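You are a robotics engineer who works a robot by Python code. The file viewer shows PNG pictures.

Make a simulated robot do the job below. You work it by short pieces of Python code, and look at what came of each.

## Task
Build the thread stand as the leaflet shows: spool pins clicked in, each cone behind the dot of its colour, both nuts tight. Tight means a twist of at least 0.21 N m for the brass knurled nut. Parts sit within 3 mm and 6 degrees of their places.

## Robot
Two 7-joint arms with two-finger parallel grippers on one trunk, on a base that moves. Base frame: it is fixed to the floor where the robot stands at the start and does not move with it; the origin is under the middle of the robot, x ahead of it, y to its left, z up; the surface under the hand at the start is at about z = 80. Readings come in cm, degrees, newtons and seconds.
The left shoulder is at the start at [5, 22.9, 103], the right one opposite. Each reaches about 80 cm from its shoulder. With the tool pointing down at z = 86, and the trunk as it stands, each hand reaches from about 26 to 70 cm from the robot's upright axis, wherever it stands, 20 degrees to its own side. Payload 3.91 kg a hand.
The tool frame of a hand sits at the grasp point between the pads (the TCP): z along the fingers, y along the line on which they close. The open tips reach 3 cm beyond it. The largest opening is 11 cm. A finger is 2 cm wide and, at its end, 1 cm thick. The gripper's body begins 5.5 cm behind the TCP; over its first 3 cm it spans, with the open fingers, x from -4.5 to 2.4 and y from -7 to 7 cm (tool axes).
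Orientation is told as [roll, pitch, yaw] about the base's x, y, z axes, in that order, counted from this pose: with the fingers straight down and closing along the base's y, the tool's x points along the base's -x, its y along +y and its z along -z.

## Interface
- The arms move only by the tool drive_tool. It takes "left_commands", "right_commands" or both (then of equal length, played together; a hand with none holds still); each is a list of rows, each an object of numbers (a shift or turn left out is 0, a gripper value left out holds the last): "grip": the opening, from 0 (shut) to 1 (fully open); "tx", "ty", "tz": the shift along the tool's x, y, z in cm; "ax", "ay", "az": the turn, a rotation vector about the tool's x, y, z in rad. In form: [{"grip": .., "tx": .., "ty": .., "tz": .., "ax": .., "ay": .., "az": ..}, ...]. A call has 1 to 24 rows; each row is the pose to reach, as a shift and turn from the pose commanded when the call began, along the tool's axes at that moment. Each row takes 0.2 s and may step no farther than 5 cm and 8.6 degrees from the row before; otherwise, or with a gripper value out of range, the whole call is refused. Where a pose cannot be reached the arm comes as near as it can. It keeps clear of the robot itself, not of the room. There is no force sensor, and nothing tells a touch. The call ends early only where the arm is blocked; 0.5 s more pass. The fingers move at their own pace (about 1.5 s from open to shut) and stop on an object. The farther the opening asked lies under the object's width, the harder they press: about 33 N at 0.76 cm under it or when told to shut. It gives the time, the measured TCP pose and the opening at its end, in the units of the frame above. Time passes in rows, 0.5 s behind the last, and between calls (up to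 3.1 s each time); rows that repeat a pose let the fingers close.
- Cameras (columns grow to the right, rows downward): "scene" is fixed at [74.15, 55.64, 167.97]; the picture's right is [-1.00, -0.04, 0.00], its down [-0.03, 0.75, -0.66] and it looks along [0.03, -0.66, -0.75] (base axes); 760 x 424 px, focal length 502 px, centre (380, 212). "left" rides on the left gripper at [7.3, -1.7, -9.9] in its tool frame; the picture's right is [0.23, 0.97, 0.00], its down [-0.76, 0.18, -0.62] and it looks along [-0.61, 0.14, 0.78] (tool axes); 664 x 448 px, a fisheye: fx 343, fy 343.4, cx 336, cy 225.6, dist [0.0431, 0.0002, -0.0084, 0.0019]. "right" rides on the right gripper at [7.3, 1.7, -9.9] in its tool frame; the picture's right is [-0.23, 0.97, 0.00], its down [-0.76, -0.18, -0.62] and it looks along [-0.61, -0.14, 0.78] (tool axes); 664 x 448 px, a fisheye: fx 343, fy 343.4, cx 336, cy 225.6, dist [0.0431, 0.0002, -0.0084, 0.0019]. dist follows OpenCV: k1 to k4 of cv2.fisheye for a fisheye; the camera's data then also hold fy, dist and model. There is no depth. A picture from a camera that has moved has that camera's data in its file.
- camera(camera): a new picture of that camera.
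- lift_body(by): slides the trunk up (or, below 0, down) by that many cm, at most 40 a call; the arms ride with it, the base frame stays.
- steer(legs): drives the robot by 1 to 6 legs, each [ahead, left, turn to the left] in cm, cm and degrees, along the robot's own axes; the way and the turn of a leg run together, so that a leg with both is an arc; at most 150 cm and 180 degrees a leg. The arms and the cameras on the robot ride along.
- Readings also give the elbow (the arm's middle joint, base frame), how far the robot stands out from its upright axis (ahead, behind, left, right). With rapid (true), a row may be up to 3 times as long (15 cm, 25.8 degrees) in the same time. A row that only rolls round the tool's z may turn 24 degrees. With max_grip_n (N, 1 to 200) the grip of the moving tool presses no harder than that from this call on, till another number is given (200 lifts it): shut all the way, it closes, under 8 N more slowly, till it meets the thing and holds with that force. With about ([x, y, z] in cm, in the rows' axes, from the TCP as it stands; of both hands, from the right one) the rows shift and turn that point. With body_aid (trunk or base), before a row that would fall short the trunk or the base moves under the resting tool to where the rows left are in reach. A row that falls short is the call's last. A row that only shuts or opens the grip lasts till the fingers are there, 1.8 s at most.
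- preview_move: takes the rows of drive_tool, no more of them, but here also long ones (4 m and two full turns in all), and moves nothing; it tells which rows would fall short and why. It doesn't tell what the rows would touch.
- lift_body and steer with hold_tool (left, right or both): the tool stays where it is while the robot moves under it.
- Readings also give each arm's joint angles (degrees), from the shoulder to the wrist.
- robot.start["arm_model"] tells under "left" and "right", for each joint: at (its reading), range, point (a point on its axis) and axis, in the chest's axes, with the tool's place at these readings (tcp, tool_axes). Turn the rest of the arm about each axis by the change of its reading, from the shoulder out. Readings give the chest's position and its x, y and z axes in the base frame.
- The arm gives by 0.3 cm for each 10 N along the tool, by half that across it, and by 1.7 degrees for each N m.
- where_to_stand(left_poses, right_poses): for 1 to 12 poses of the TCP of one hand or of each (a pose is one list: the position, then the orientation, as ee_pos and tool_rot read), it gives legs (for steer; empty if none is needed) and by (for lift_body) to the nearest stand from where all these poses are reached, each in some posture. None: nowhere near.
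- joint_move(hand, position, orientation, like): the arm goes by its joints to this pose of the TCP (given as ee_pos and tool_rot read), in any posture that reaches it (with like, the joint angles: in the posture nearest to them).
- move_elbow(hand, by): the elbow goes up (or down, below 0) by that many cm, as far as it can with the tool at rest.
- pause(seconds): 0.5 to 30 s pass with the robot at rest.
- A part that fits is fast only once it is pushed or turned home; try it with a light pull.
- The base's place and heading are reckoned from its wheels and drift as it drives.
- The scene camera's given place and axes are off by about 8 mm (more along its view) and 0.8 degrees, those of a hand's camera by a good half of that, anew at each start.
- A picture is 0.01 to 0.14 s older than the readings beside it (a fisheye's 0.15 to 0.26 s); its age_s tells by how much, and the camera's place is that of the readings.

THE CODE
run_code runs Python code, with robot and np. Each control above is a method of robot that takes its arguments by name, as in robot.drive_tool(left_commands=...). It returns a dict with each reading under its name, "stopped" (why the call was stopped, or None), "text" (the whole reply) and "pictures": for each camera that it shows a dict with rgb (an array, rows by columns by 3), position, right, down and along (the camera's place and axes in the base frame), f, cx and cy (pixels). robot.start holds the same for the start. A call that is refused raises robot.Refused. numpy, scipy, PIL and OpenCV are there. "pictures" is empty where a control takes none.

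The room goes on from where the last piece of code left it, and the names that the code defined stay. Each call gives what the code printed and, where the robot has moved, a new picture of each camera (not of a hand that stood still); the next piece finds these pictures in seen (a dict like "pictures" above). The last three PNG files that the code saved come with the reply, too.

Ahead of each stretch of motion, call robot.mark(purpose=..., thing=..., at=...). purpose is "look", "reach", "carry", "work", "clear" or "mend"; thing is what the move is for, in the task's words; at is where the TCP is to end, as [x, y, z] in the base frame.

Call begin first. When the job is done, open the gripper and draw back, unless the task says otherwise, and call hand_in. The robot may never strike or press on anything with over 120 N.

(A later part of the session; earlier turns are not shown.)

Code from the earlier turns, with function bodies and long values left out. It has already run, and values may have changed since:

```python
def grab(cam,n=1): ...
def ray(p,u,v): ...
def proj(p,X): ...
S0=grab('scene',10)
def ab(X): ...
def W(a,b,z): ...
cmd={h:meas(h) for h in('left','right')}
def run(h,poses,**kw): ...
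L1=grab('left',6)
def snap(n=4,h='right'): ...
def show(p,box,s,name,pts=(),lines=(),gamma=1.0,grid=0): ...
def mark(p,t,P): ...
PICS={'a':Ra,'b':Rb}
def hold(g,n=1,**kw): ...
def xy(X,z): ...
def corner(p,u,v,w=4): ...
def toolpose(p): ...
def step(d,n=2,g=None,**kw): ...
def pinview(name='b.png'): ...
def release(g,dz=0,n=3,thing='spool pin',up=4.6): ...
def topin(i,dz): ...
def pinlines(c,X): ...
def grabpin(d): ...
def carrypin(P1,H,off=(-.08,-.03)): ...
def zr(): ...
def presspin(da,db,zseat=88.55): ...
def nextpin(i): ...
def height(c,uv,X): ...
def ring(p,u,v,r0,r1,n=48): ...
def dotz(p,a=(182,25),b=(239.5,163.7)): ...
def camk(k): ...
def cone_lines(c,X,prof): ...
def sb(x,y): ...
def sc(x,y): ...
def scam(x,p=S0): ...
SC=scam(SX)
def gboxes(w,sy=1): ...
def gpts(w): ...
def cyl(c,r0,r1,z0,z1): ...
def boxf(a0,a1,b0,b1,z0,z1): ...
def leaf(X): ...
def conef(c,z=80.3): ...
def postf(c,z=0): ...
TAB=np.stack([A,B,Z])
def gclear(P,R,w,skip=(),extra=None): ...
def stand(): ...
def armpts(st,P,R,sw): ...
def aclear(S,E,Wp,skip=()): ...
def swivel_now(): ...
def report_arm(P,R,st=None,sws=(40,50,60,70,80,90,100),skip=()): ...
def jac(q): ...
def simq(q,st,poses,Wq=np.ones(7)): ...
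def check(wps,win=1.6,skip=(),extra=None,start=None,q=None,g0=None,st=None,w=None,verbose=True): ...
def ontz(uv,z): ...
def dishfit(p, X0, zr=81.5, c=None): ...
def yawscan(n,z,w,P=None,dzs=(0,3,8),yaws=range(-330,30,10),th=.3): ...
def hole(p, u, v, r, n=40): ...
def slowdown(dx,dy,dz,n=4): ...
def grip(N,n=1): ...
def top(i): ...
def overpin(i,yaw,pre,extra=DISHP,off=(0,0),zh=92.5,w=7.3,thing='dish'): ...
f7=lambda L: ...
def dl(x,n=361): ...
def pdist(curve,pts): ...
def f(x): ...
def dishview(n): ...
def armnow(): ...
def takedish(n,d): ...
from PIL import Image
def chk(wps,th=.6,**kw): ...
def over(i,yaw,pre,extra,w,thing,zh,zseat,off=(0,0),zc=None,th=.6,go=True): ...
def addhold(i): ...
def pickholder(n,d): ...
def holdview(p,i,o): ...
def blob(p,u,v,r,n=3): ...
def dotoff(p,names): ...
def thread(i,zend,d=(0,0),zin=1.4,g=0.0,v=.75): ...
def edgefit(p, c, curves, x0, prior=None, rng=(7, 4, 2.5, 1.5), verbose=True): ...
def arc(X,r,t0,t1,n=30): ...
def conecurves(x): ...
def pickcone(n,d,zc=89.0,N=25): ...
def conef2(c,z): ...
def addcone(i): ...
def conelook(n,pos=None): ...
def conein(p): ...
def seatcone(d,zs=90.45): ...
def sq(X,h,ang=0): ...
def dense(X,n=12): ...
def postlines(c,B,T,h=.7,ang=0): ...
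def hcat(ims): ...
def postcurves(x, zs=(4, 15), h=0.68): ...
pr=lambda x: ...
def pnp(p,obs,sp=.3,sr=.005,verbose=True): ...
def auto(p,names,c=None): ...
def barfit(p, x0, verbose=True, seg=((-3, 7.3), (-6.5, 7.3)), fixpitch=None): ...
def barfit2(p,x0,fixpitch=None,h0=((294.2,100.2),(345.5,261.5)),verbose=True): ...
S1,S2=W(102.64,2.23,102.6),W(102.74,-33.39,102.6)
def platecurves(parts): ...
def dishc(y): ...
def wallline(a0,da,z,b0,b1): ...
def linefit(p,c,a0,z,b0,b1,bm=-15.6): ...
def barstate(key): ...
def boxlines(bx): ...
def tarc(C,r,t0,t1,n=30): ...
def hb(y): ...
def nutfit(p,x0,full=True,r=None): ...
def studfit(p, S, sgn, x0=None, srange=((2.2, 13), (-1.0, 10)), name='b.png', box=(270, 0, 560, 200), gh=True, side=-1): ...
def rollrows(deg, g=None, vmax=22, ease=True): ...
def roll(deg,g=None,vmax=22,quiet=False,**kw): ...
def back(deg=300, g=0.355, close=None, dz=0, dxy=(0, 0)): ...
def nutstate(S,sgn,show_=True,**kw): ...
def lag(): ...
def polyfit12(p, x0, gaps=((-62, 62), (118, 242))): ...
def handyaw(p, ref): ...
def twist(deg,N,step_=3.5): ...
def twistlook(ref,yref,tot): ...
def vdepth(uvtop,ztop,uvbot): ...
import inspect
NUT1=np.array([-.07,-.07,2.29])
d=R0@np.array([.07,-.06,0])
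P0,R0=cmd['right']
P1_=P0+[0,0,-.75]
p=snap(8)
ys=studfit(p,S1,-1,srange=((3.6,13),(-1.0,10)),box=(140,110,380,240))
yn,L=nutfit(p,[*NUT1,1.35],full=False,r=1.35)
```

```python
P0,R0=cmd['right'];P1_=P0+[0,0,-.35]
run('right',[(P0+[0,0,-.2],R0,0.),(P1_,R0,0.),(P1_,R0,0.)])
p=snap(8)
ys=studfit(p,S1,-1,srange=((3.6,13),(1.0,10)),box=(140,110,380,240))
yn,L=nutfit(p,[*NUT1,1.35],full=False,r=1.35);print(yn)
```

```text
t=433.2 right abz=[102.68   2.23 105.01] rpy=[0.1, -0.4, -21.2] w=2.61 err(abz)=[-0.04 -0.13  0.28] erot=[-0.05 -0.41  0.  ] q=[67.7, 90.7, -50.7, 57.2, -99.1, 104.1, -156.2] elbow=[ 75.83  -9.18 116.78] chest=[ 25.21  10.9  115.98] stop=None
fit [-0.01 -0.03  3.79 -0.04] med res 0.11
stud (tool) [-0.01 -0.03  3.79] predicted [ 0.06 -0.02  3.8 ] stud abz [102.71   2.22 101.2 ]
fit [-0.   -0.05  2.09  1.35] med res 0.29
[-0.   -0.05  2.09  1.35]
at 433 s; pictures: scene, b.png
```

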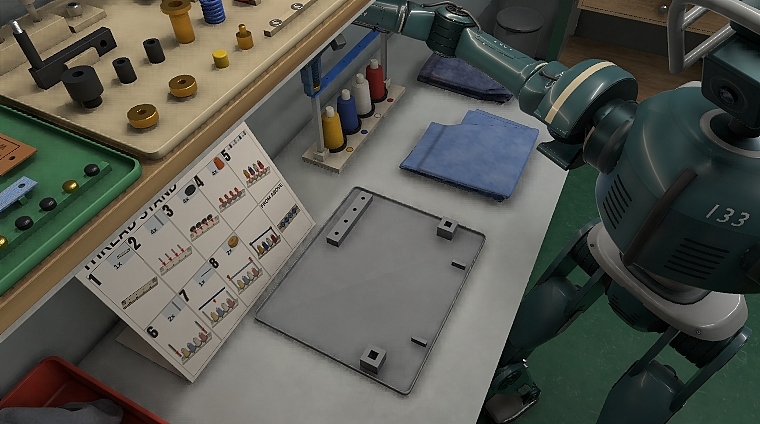

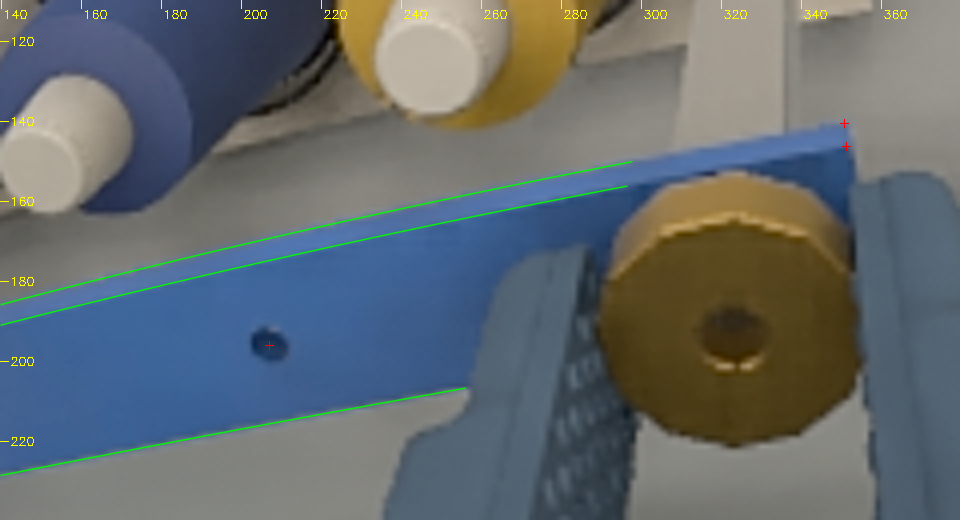

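```python
pl=grab('left',6)
print({k:v for k,v in pl.items() if k!='rgb'})
Image.fromarray((255*(np.clip(pl['rgb'],0,255)/255.)**.6).astype(np.uint8)).resize((1328,896),Image.LANCZOS).save('a.png')
```

```text
{'position': array([ 43.08,  43.14, 114.05]), 'right': array([-0.29,  0.93, -0.21]), 'down': array([-0.39,  0.09,  0.92]), 'along': array([0.87, 0.35, 0.34]), 'f': 343.0, 'cx': 336.0, 'cy': 225.6, 'fy': 343.4, 'dist': array([ 0.04,  0.  , -0.01,  0.  ]), 'model': 'fisheye', 'age_s': 0.213}
at 433 s; pictures: a.png
```

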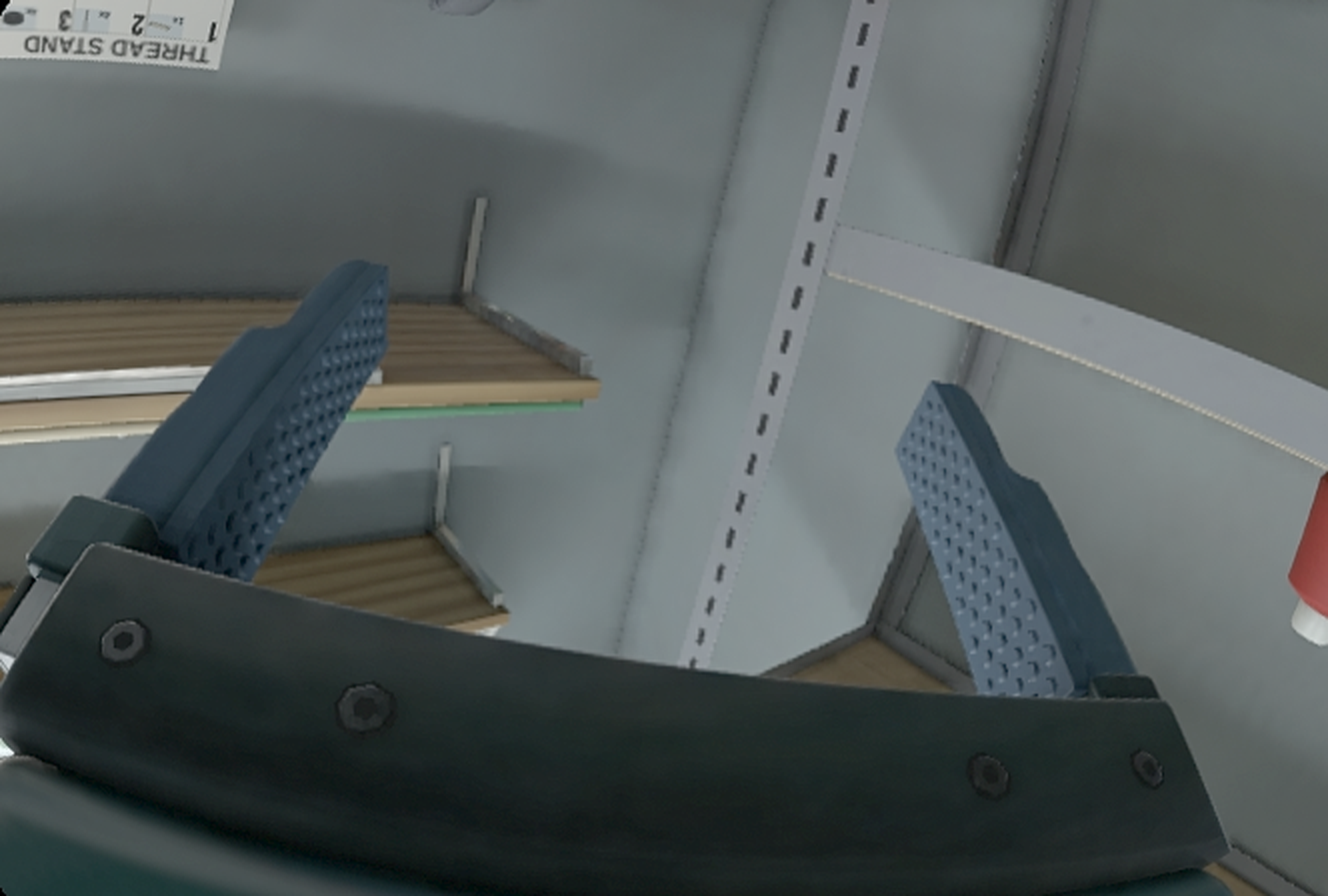

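```python
print(type(PICS), list(PICS.keys()) if isinstance(PICS,dict) else len(PICS))
X=np.array([W(114.3,b,z) for b in(-12,2,16) for z in (108,120,132)])
def vis(c):
    uv=proj(c,X);d=(X-np.array(c['position']))@np.array(c['along']);h,w_=c['rgb'].shape[:2]
    return int(((uv[:,0]>0)&(uv[:,0]<w_)&(uv[:,1]>0)&(uv[:,1]<h)&(d>0)).sum())
cands={}
for k,v in list(globals().items()):
    if isinstance(v,dict) and 'rgb' in v and 'position' in v: cands[k]=v
for k,v in (PICS.items() if isinstance(PICS,dict) else enumerate(PICS)):
    if isinstance(v,dict) and 'rgb' in v: cands['PICS_%s'%k]=v
for k,v in robot.start['pictures'].items(): cands['start_'+k]=v
print({k:vis(v) for k,v in cands.items() if vis(v)>0})
def onA(c,u,v,a=114.3):
    r=ray(c,u,v);o=np.array(c['position']);t=(a-ab(o)[0])/(TAB@r)[0];return ab(o+t*r)
try: print(onA(pl,240,100),onA(pl,233,150))
except Exception as e: print(e)
```

```text
<class 'dict'> ['a', 'b', 'c', 'd', 'e', 'f', 'i', 'k', 'j', 'l', 'm', 'n', 'o', 'p', 'r', 's', 'w', 'v', 'x', 'z', 'aa', 'ag', 'ah', 'hB', 'hB2', 'Y', 'Lblue', 'Lwhite', 'Gwhite', 'Lred', 'Gred', 'Y2', 'Lp2', 'Gp2', 'Up2', 'Hs2', 'Is2', 'Rs2', 'Lp1', 'Gp1', 'Up1', 'Hs1', 'Is1', 'Rs1', 'Lbar', 'Gbar', 'Fbar', 'Hbar', 'Hbar2', 'Hbar3', 'Hbar4', 'Hbar5', 'Ln2', 'Dn2', 'Gn2', 'Hn2', 'T1']
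{'c': 3, 'p': 3, 'S0': 4, 'L0': 3, 'L1': 9, 'S3': 4, 'SC': 4, 'S0c': 4, 'ps': 4, 'S4': 4, 'S5': 4, 'PICS_s1': 4, 'psN': 4, 'PICS_Hs1': 1, 'PICS_Rs1': 1, 'PICS_T1': 2, 'start_scene': 4, 'start_left': 3}
matmul: Input operand 1 has a mismatch in its core dimension 0, with gufunc signature (n?,k),(k,m?)->(n?,m?) (size 2 is different from 3)
at 433 s; pictures: none, as the robot has not moved
```

```python
box=[np.array([W(114.3,b,z) for b,z in[(-10,108),(14,108),(14,121),(-10,121),(-10,108)]])]
i1=show(L1,(0,0,664,448),2,'a.png',lines=[proj(L1,X_) for X_ in box],gamma=.6)
i2=show(S0,(250,0,450,120),5,'b.png',lines=[proj(SC,X_) for X_ in box],gamma=.6)
```

```text
at 433 s; pictures: a.png, b.png
```

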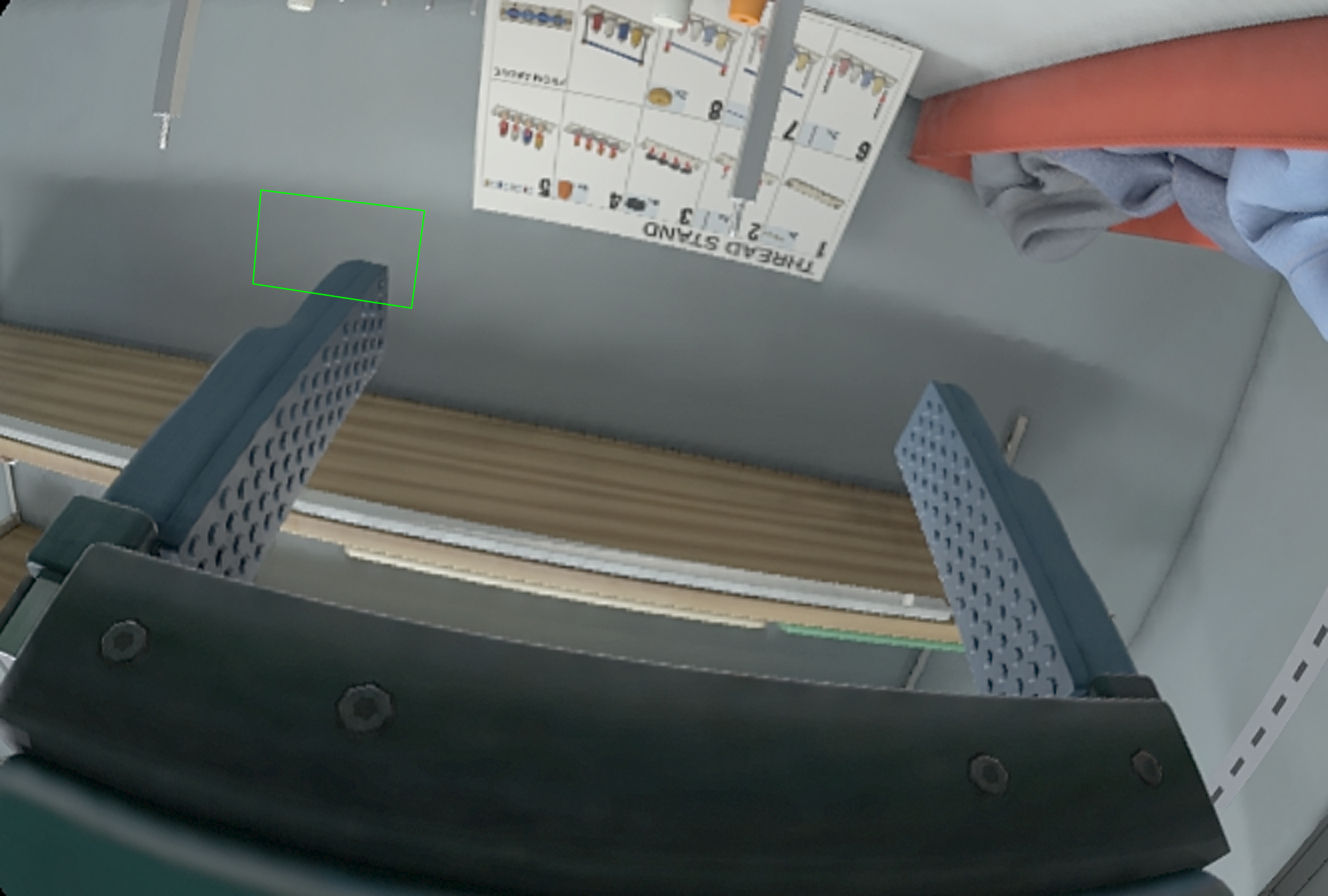

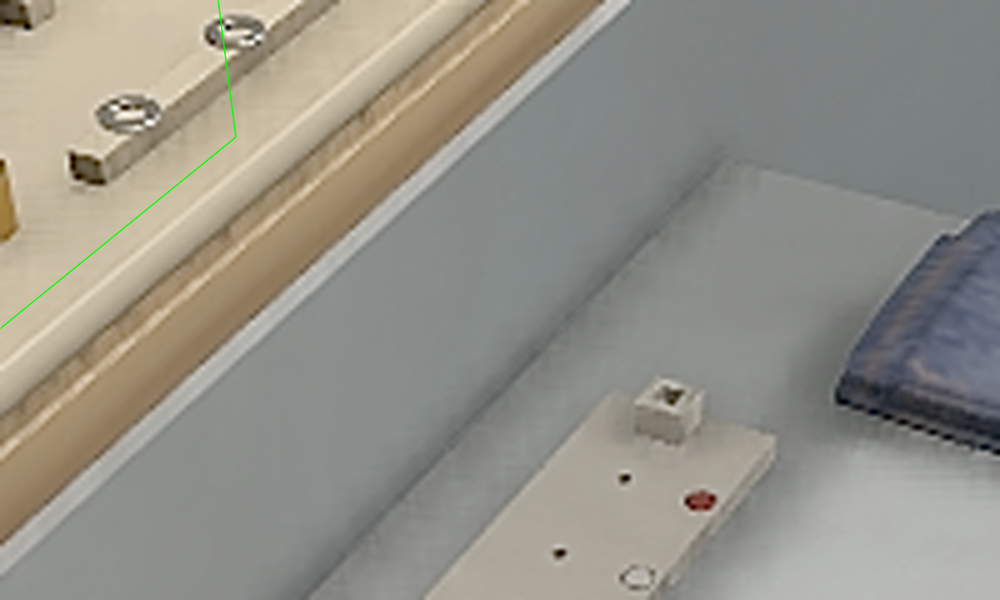

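```python
mark('work','knurled nut (left)',xy(S1,104.9))
print('lag0',lag())
roll(300,0.0,max_grip_n=18)
print(lag())
```

```text
lag0 (np.float64(0.00034906585040107965), 2.61)
t=436.8 right abz=[102.75   2.2  104.99] rpy=[0.0, -0.3, 39.1] w=2.64 err(abz)=[ 0.02 -0.16  0.26] erot=[ 0.19 -0.23  0.3 ] q=[59.5, 90.4, -42.4, 56.7, -99.2, 104.2, 143.4] elbow=[ 75.64  -9.04 116.83] chest=[ 25.23  10.91 115.97] stop=None
(np.float64(0.29999931460988954), 2.64)
at 437 s; pictures: scene, right
```

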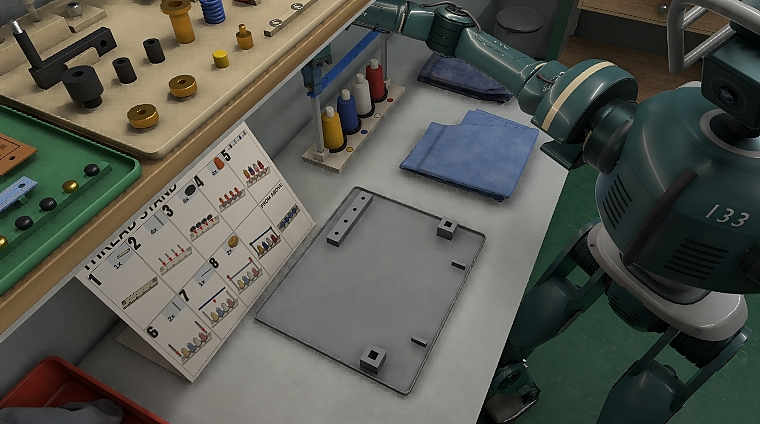

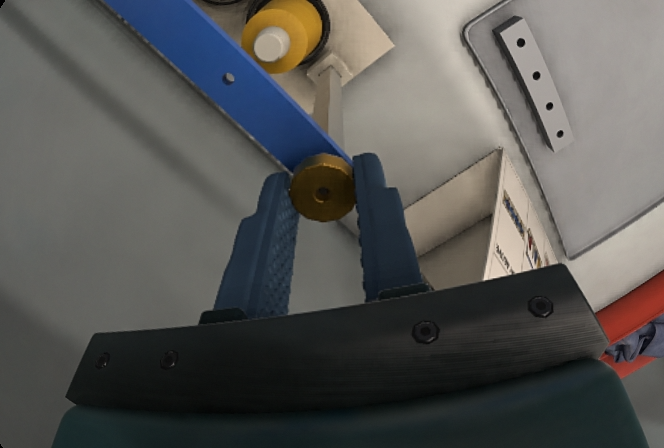

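```python
back(close=18,dz=0)
nutstate.z=2.1;nutstate.ims=[]
KW=dict(srange=((3.6,13),(2.2,10)),box=(140,110,380,240))
ys,yn,zl=nutstate(S1,-1,**KW);print(lag())
```

```text
t=441.7 right abz=[102.78   2.24 104.67] rpy=[0.2, 0.2, -21.3] w=2.65 err(abz)=[ 0.05 -0.13 -0.06] erot=[ 0.26  0.11 -0.1 ] q=[51.5, 90.8, -35.6, 56.9, -98.1, 103.6, -156.2] elbow=[ 75.76  -9.32 116.97] chest=[ 25.26  10.93 116.1 ] stop=None
bar [ 0.07 -0.07  3.36  0.  ] nut [1.16 0.35 0.27] height: by size 3.09 by axis 1.36 w 2.65
(np.float64(-0.10034886277242497), 2.65)
at 442 s; pictures: scene, right, b.png, a.png
```

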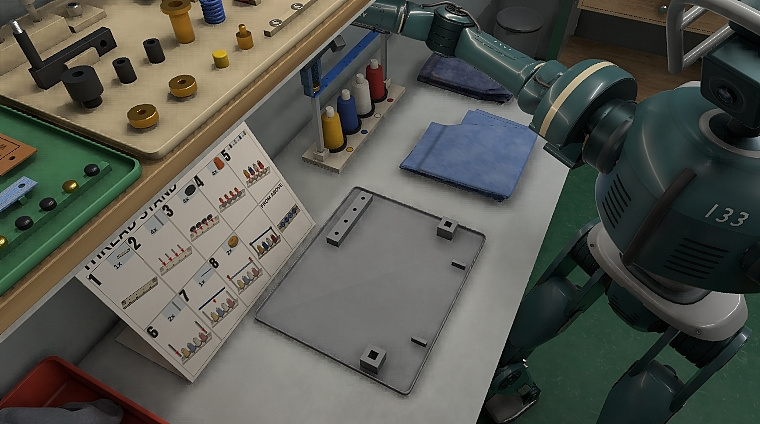

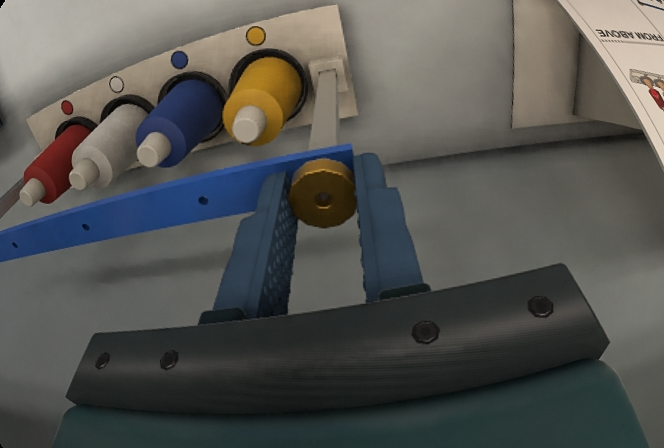

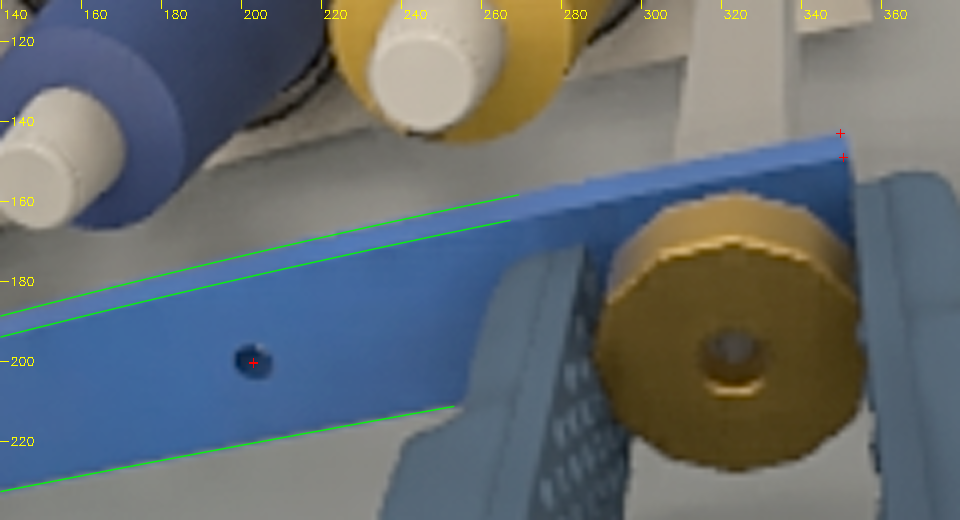

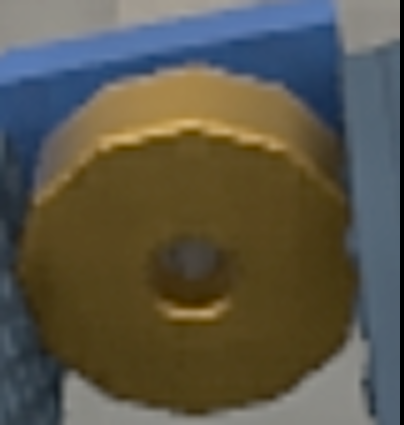

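```python
nutstate.z=1.6;nutstate.ims=[]
ys,yn,zl=nutstate(S1,-1,**KW)
p=snap(8);y_,L=nutfit(p,[0.02,-.04,1.7,1.35],full=False,r=1.35)
show(p,(280,145,370,235),8,'a.png',grid=10,gamma=.7,lines=L)
```

```text
bar [ 0.07 -0.07  3.36  0.01] nut [-0.03 -0.03  1.68] height: by size 1.68 by axis 1.84 w 2.65
fit [-0.03 -0.03  1.68  1.35] med res 0.27
at 442 s; pictures: b.png, a.png
```

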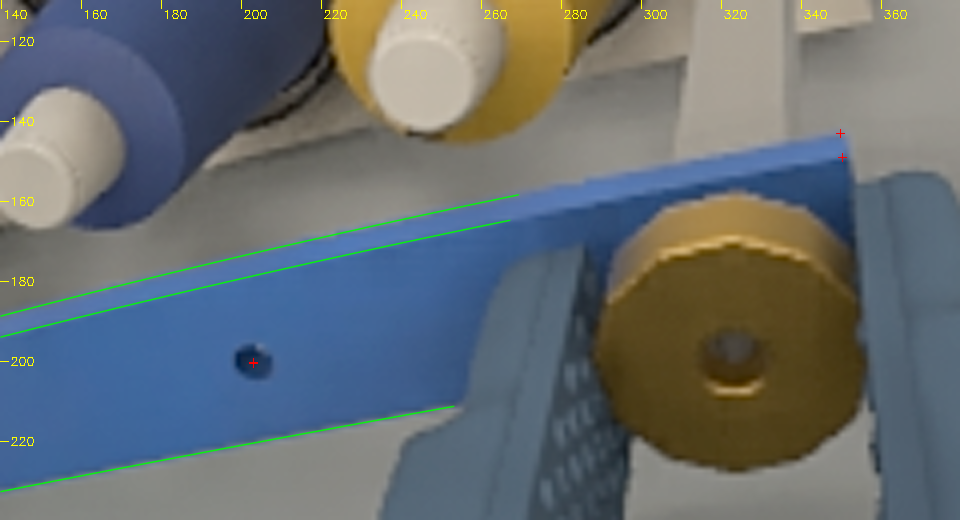

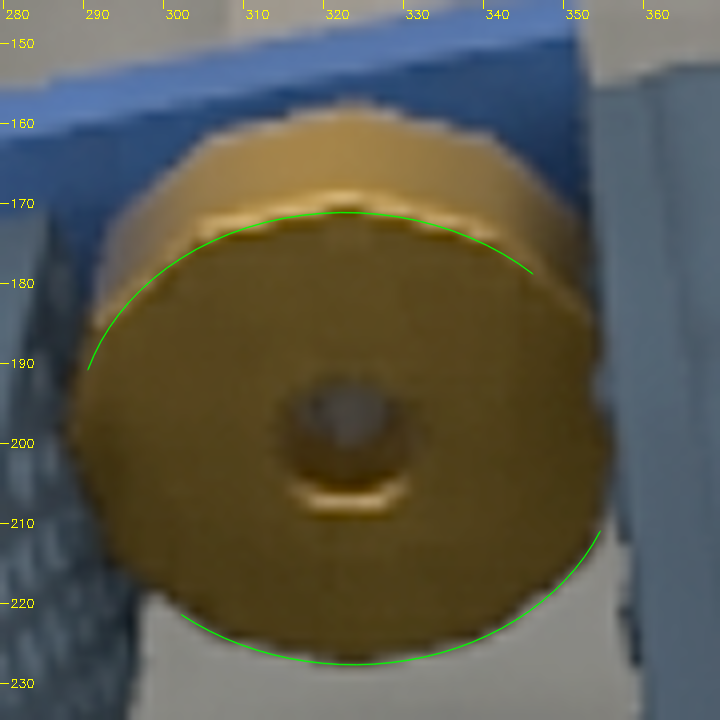

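```python
roll(300,0.0,max_grip_n=18);print('lag',lag())
back(close=18,dz=-.08)
nutstate.z=1.8
ys,yn,zl=nutstate(S1,-1,**KW);print(lag())
```

```text
t=445.7 right abz=[102.77   2.18 104.58] rpy=[0.4, 0.0, 39.0] w=2.64 err(abz)=[ 0.04 -0.18 -0.15] erot=[0.31 0.25 0.2 ] q=[46.6, 90.6, -30.4, 56.6, -98.5, 103.9, 143.3] elbow=[ 75.84  -8.97 116.71] chest=[ 25.31  10.92 116.1 ] stop=None
lag (np.float64(0.19999918768591154), 2.64)
t=451.3 right abz=[102.8   2.2 104.9] rpy=[0.3, -0.1, -21.3] w=2.64 err(abz)=[ 0.08 -0.16  0.09] erot=[ 0.24 -0.2  -0.1 ] q=[40.7, 91.2, -25.2, 56.8, -97.5, 103.3, -156.3] elbow=[ 75.82  -9.27 116.94] chest=[ 25.23  10.94 116.1 ] stop=None
bar [ 0.1  -0.06  3.58  0.16] nut [-0.05 -0.04  2.01] height: by size 1.57 by axis 1.80 w 2.64
(np.float64(-0.09973794676442713), 2.64)
at 451 s; pictures: scene, b.png, a.png
```

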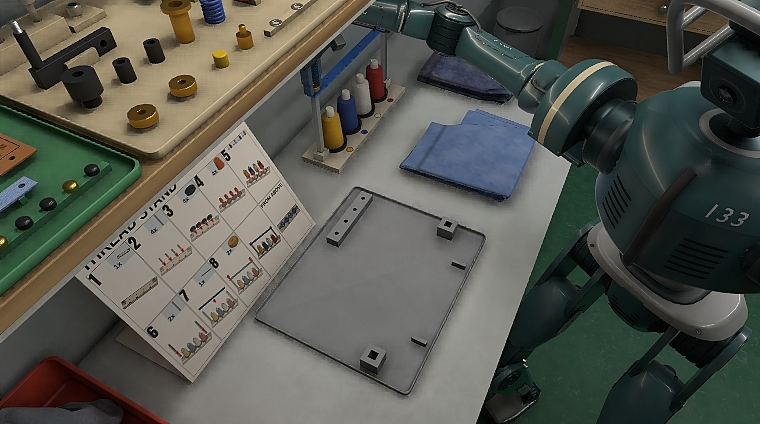

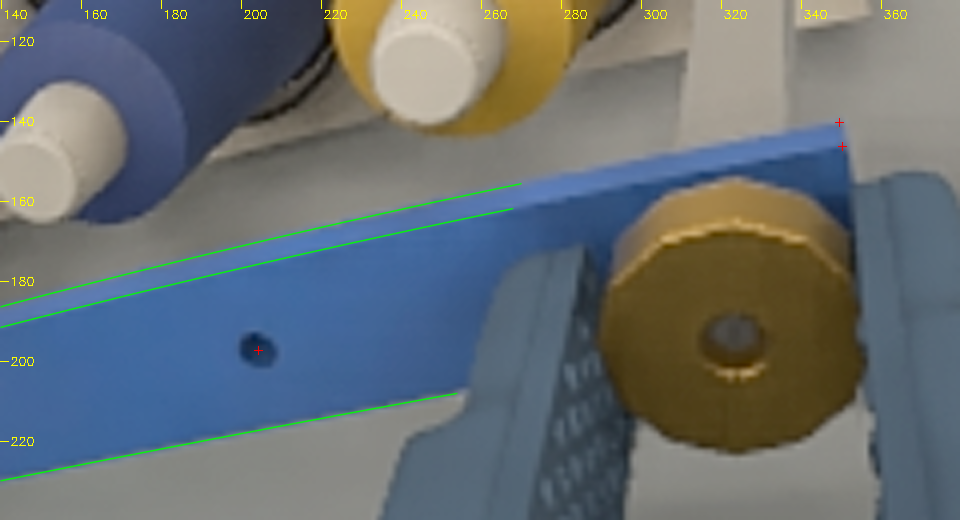

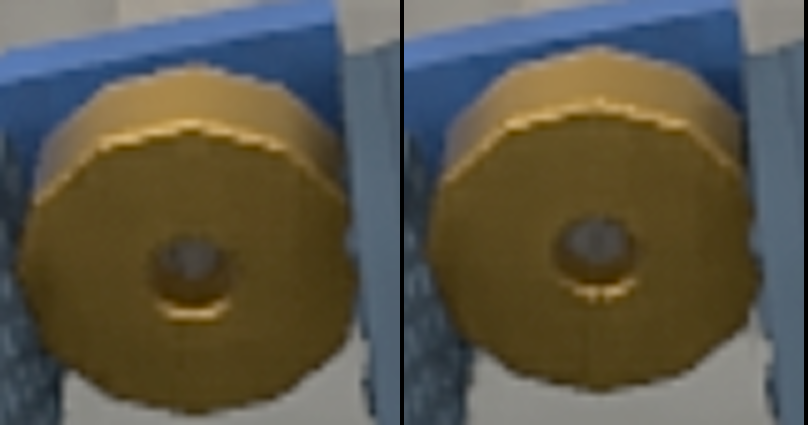

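```python
roll(300,0.0,max_grip_n=18);l=lag();print('lag',l)
if l[0]<.55:
    back(close=18,dz=.04)
    nutstate.z=2.05
    ys,yn,zl=nutstate(S1,-1,**KW);print(lag())
```

```text
t=454.7 right abz=[102.71   2.24 104.83] rpy=[0.1, 0.0, 38.8] w=2.64 err(abz)=[-0.02 -0.12  0.02] erot=[0.08 0.06 0.  ] q=[37.5, 91.1, -22.0, 57.0, -97.8, 103.5, 143.9] elbow=[ 75.71  -9.3  117.01] chest=[ 25.28  10.92 116.1 ] stop=None
lag (np.float64(1.9914829931358933e-14), 2.64)
t=459.6 right abz=[102.89   2.18 104.7 ] rpy=[0.1, 0.1, -21.1] w=2.65 err(abz)=[ 0.17 -0.18 -0.07] erot=[0.13 0.06 0.1 ] q=[32.9, 91.4, -18.3, 56.9, -97.0, 102.8, -156.2] elbow=[ 75.74  -9.26 117.19] chest=[ 25.26  10.93 116.1 ] stop=None
bar [ 0.12 -0.06  3.36  0.11] nut [-0.04 -0.04  1.91] height: by size 1.45 by axis 1.69 w 2.65
(np.float64(0.09991268276785115), 2.65)
at 460 s; pictures: scene, b.png, a.png
```

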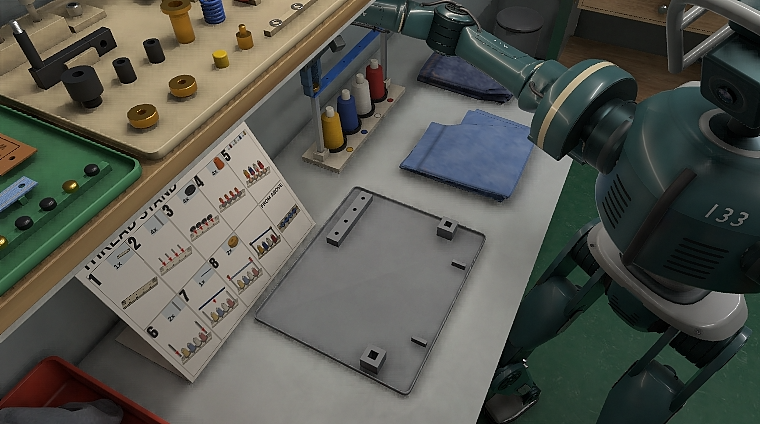

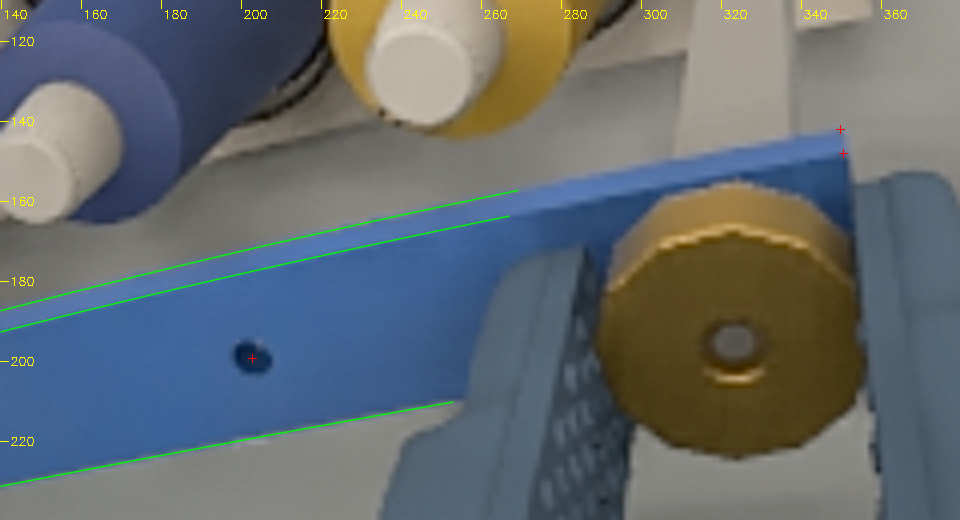

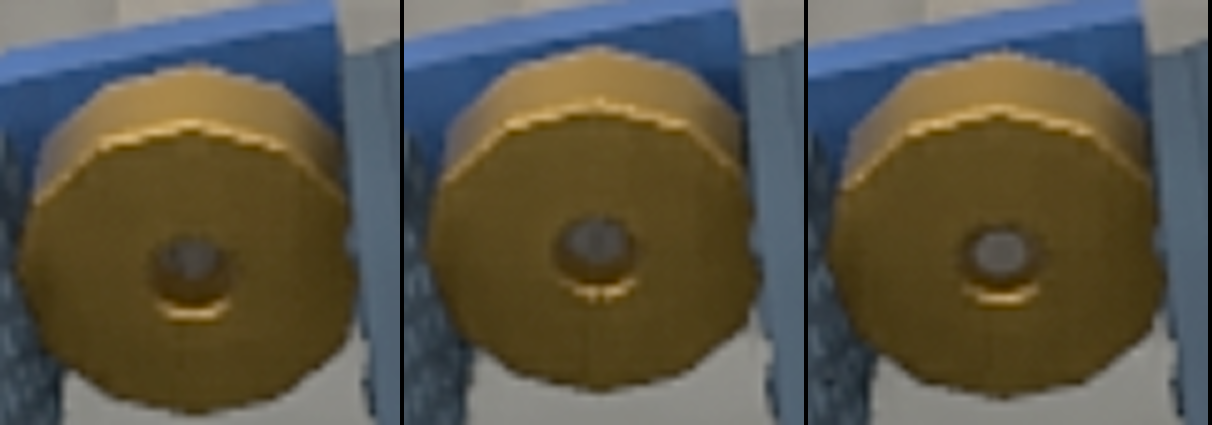

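```python
roll(300,0.0,max_grip_n=18);l=lag();print('lag',l)
if l[0]<.55:
    back(close=18,dz=-.03)
    nutstate.z=2.05
    ys,yn,zl=nutstate(S1,-1,**KW);print(lag())
```

```text
t=463.4 right abz=[102.87   2.18 104.66] rpy=[0.1, 0.0, 38.9] w=2.64 err(abz)=[ 0.14 -0.18 -0.11] erot=[0.08 0.06 0.1 ] q=[30.5, 91.6, -16.4, 57.1, -96.5, 102.6, 143.9] elbow=[ 75.73  -9.05 117.15] chest=[ 25.29  10.93 116.1 ] stop=None
lag (np.float64(0.09999997461522633), 2.64)
t=468.7 right abz=[102.71   2.33 104.71] rpy=[0.2, -0.2, -21.1] w=2.64 err(abz)=[-0.01 -0.03 -0.09] erot=[ 0.11 -0.26  0.1 ] q=[30.3, 91.8, -15.8, 57.0, -96.5, 102.8, -156.0] elbow=[ 75.81  -9.24 116.98] chest=[ 25.45  10.95 115.81] stop=None
bar [ 0.15 -0.07  3.48  0.11] nut [-0.06 -0.05  2.12] height: by size 1.36 by axis 1.67 w 2.64
(np.float64(0.1003488627724311), 2.64)
at 469 s; pictures: scene, b.png, a.png
```

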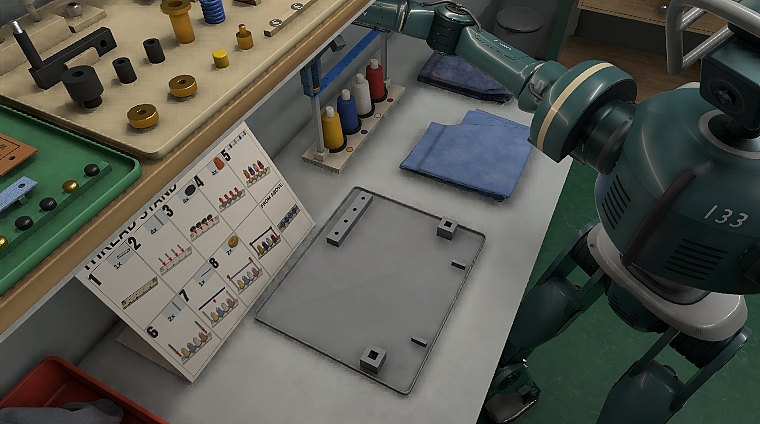

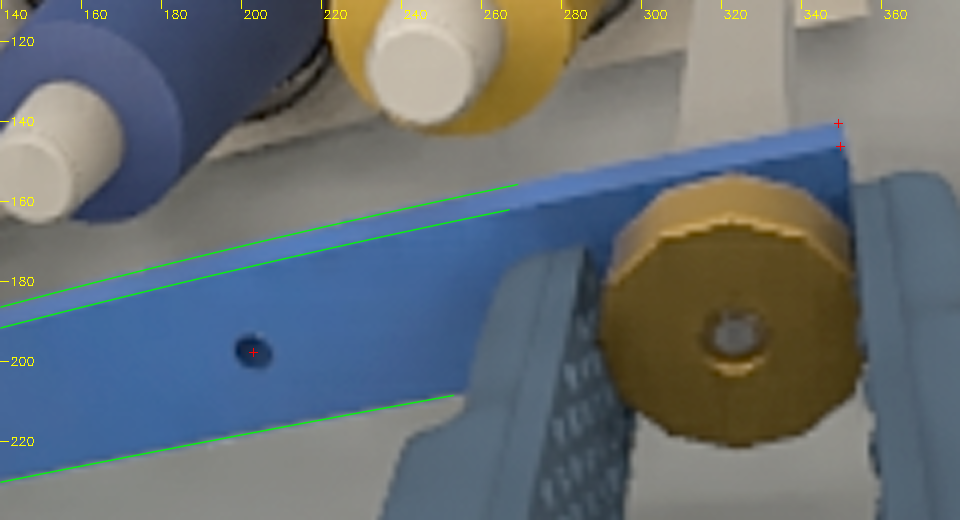

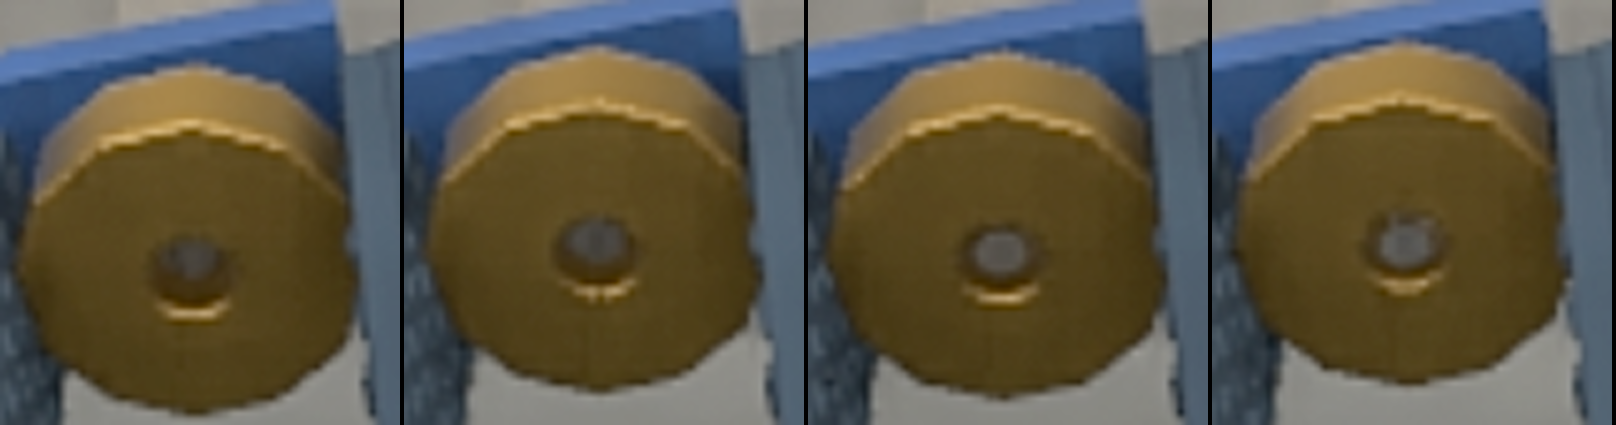

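```python
ref=snap(8)
tot=0;log=[]
for seg,vm in [(120,22),(45,12),(45,12),(45,12),(45,12)]:
    roll(seg,0.0,vmax=vm,max_grip_n=200);tot+=seg;l=lag();log.append((tot,round(l[0],2),l[1]))
    if l[0]>=.55: break
print(log)
p=snap(8)
try:
    y12,cost,L=polyfit12(p,[-.05,-.05,2.15]);print(y12,cost)
    show(p,(280,140,370,235),9,'a.png',grid=10,gamma=.7,lines=L)
except Exception as e: print(e)
```

```text
t=470.6 right abz=[102.73   2.29 104.68] rpy=[0.0, -0.3, -141.2] w=2.63 err(abz)=[ 0.   -0.07 -0.12] erot=[-0.19  0.23 -0.  ] q=[30.5, 90.3, -13.4, 56.5, -99.4, 104.6, -36.5] elbow=[ 75.84  -8.96 117.07] chest=[ 25.46  10.96 115.81] stop=None
t=471.8 right abz=[102.72   2.32 104.66] rpy=[0.1, -0.2, 173.7] w=2.63 err(abz)=[-0.01 -0.04 -0.14] erot=[-0.08  0.21 -0.1 ] q=[28.2, 90.9, -12.3, 56.7, -98.3, 103.9, 8.9] elbow=[ 75.96  -9.01 117.01] chest=[ 25.47  10.95 115.81] stop=None
t=473.2 right abz=[102.74   2.35 104.66] rpy=[0.2, 0.0, 128.6] w=2.63 err(abz)=[ 0.01 -0.01 -0.14] erot=[-0.13  0.16 -0.2 ] q=[26.4, 90.6, -10.0, 56.6, -98.8, 104.1, 53.9] elbow=[ 76.18  -9.38 116.82] chest=[ 25.45  10.98 115.81] stop=None
t=474.3 right abz=[102.82   2.41 104.8 ] rpy=[0.3, -0.2, 84.0] w=2.63 err(abz)=[0.09 0.05 0.  ] erot=[0.23 0.28 0.2 ] q=[25.9, 90.6, -9.5, 56.4, -98.4, 104.1, 98.5] elbow=[ 76.18  -9.38 116.82] chest=[ 25.44  10.98 115.81] stop=None
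t=475.4 right abz=[102.79   2.32 104.53] rpy=[0.3, 0.1, 38.9] w=2.63 err(abz)=[ 0.07 -0.04 -0.27] erot=[0.17 0.27 0.1 ] q=[25.9, 90.8, -9.9, 56.4, -98.1, 103.8, 143.4] elbow=[ 75.85  -8.96 116.92] chest=[ 25.45  10.95 115.81] stop=None
[(120, np.float64(-0.0), 2.63), (165, np.float64(-0.1), 2.63), (210, np.float64(-0.2), 2.63), (255, np.float64(0.2), 2.63), (300, np.float64(0.1), 2.63)]
[-0.07 -0.03  1.98 20.87] 0.5106256496109582
at 475 s; pictures: scene, right, a.png
```

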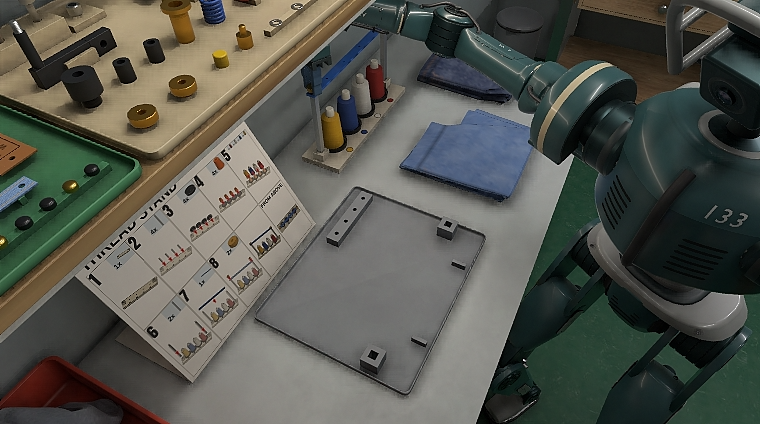

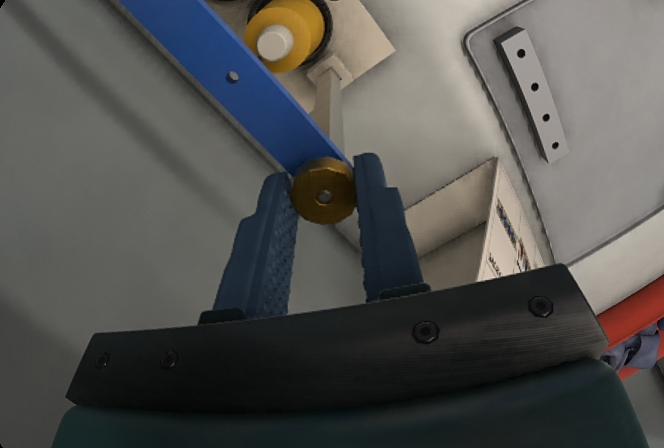

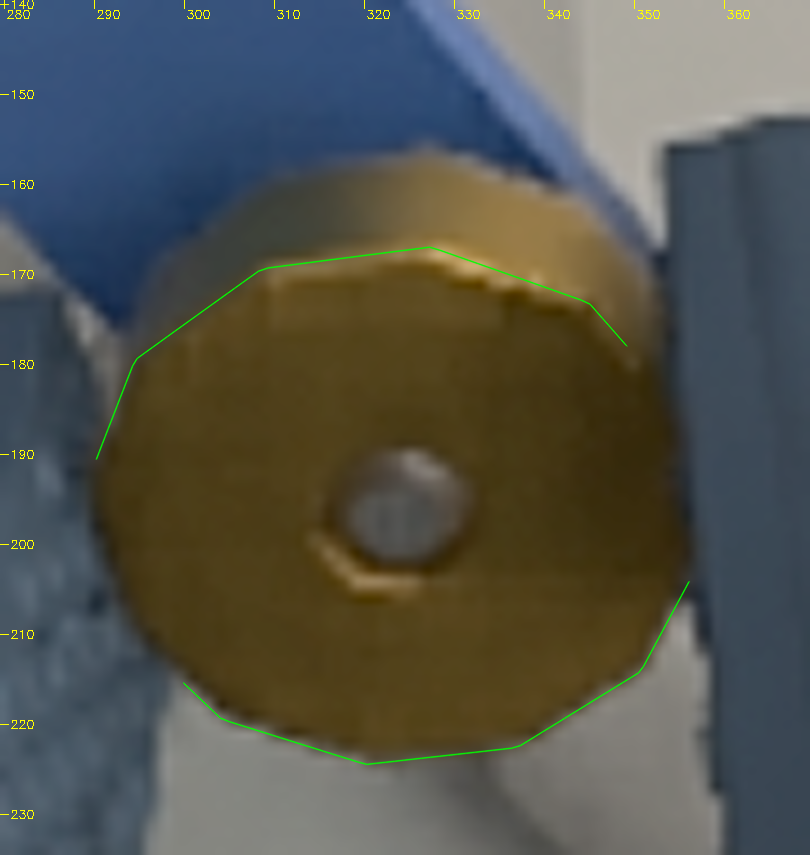

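```python
print(robot.start['arm_model']['right'].keys() if isinstance(robot.start['arm_model']['right'],dict) else '')
p5=p;y5=y12
twist(22,200,step_=6);print(lag())
p=snap(8)
y12,cost,L=polyfit12(p,y5);print(y12,cost)
show(p,(280,140,370,235),9,'a.png',grid=10,gamma=.7,lines=L)
```

```text
dict_keys(['at', 'range', 'point', 'axis', 'slides', 'tcp', 'tool_axes'])
t=476.5 right abz=[102.77   2.35 104.53] rpy=[0.2, 0.0, 17.2] w=2.68 err(abz)=[ 0.04 -0.01 -0.27] erot=[0.19 0.06 0.4 ] q=[25.7, 91.2, -10.5, 56.6, -97.4, 103.4, 165.4] elbow=[ 75.92  -9.22 117.06] chest=[ 25.45  10.95 115.81] stop=None
(np.float64(0.39999959384269745), 2.68)
[-0.2  -0.08  2.2  27.66] 0.3431729182241785
at 476 s; pictures: scene, right, a.png
```

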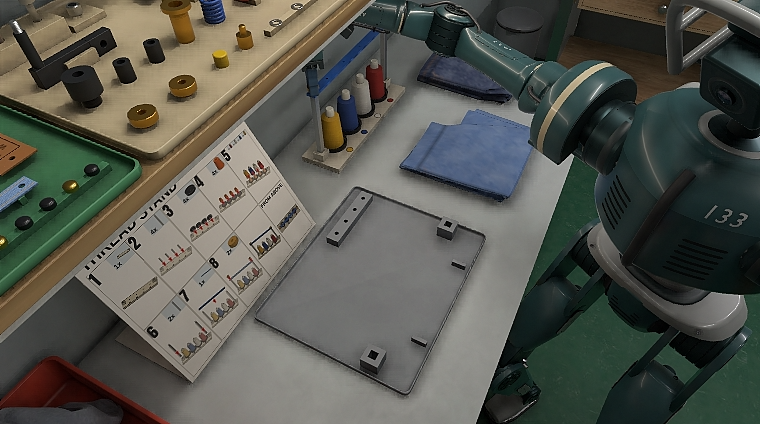

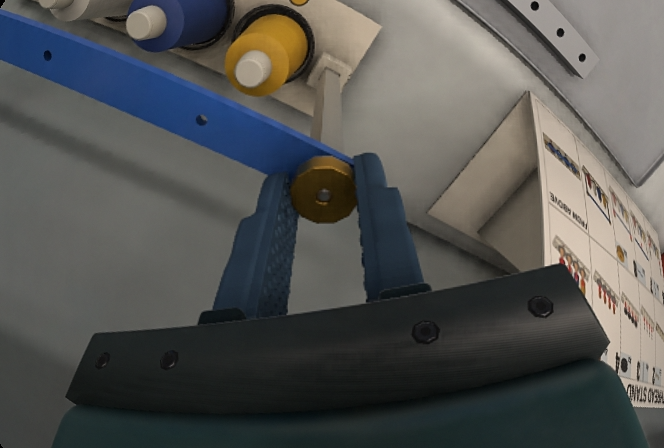

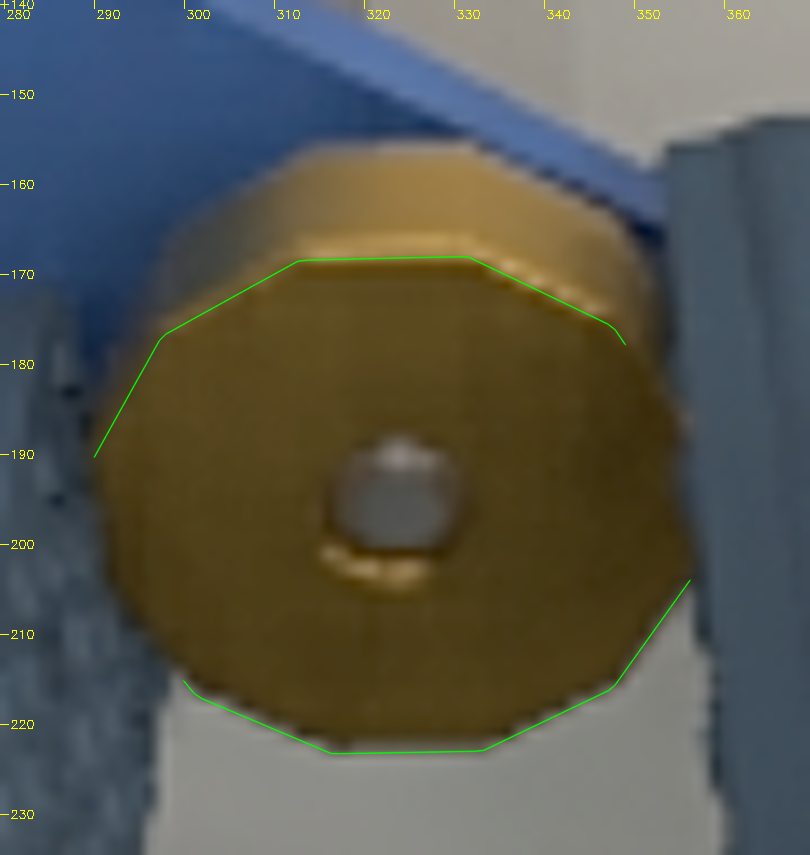

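```python
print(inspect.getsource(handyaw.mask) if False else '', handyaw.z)
handyaw.z=80.0
def _m(xx,yy):
    # bench-level things only: tray, base plate corner, leaflet foot
    return ((xx>425)&(xx<660)&(yy<(xx-425)*.75+5)&(yy<150)&(xx>440+yy*1.1))
handyaw.mask=_m
refT=snap(10)
yy,xx=np.mgrid[:448,:664]
im=refT['rgb'].copy().astype(np.uint8);im[_m(xx,yy),1]=np.minimum(255,im[_m(xx,yy),1].astype(int)+50)
Image.fromarray(im).resize((1328,896)).save('a.png')
# hand turn between the picture before the last twist and now (commanded 22 degrees)
print(handyaw(p5,refT))
```

```text
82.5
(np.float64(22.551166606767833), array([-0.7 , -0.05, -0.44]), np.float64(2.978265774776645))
at 476 s; pictures: a.png
```

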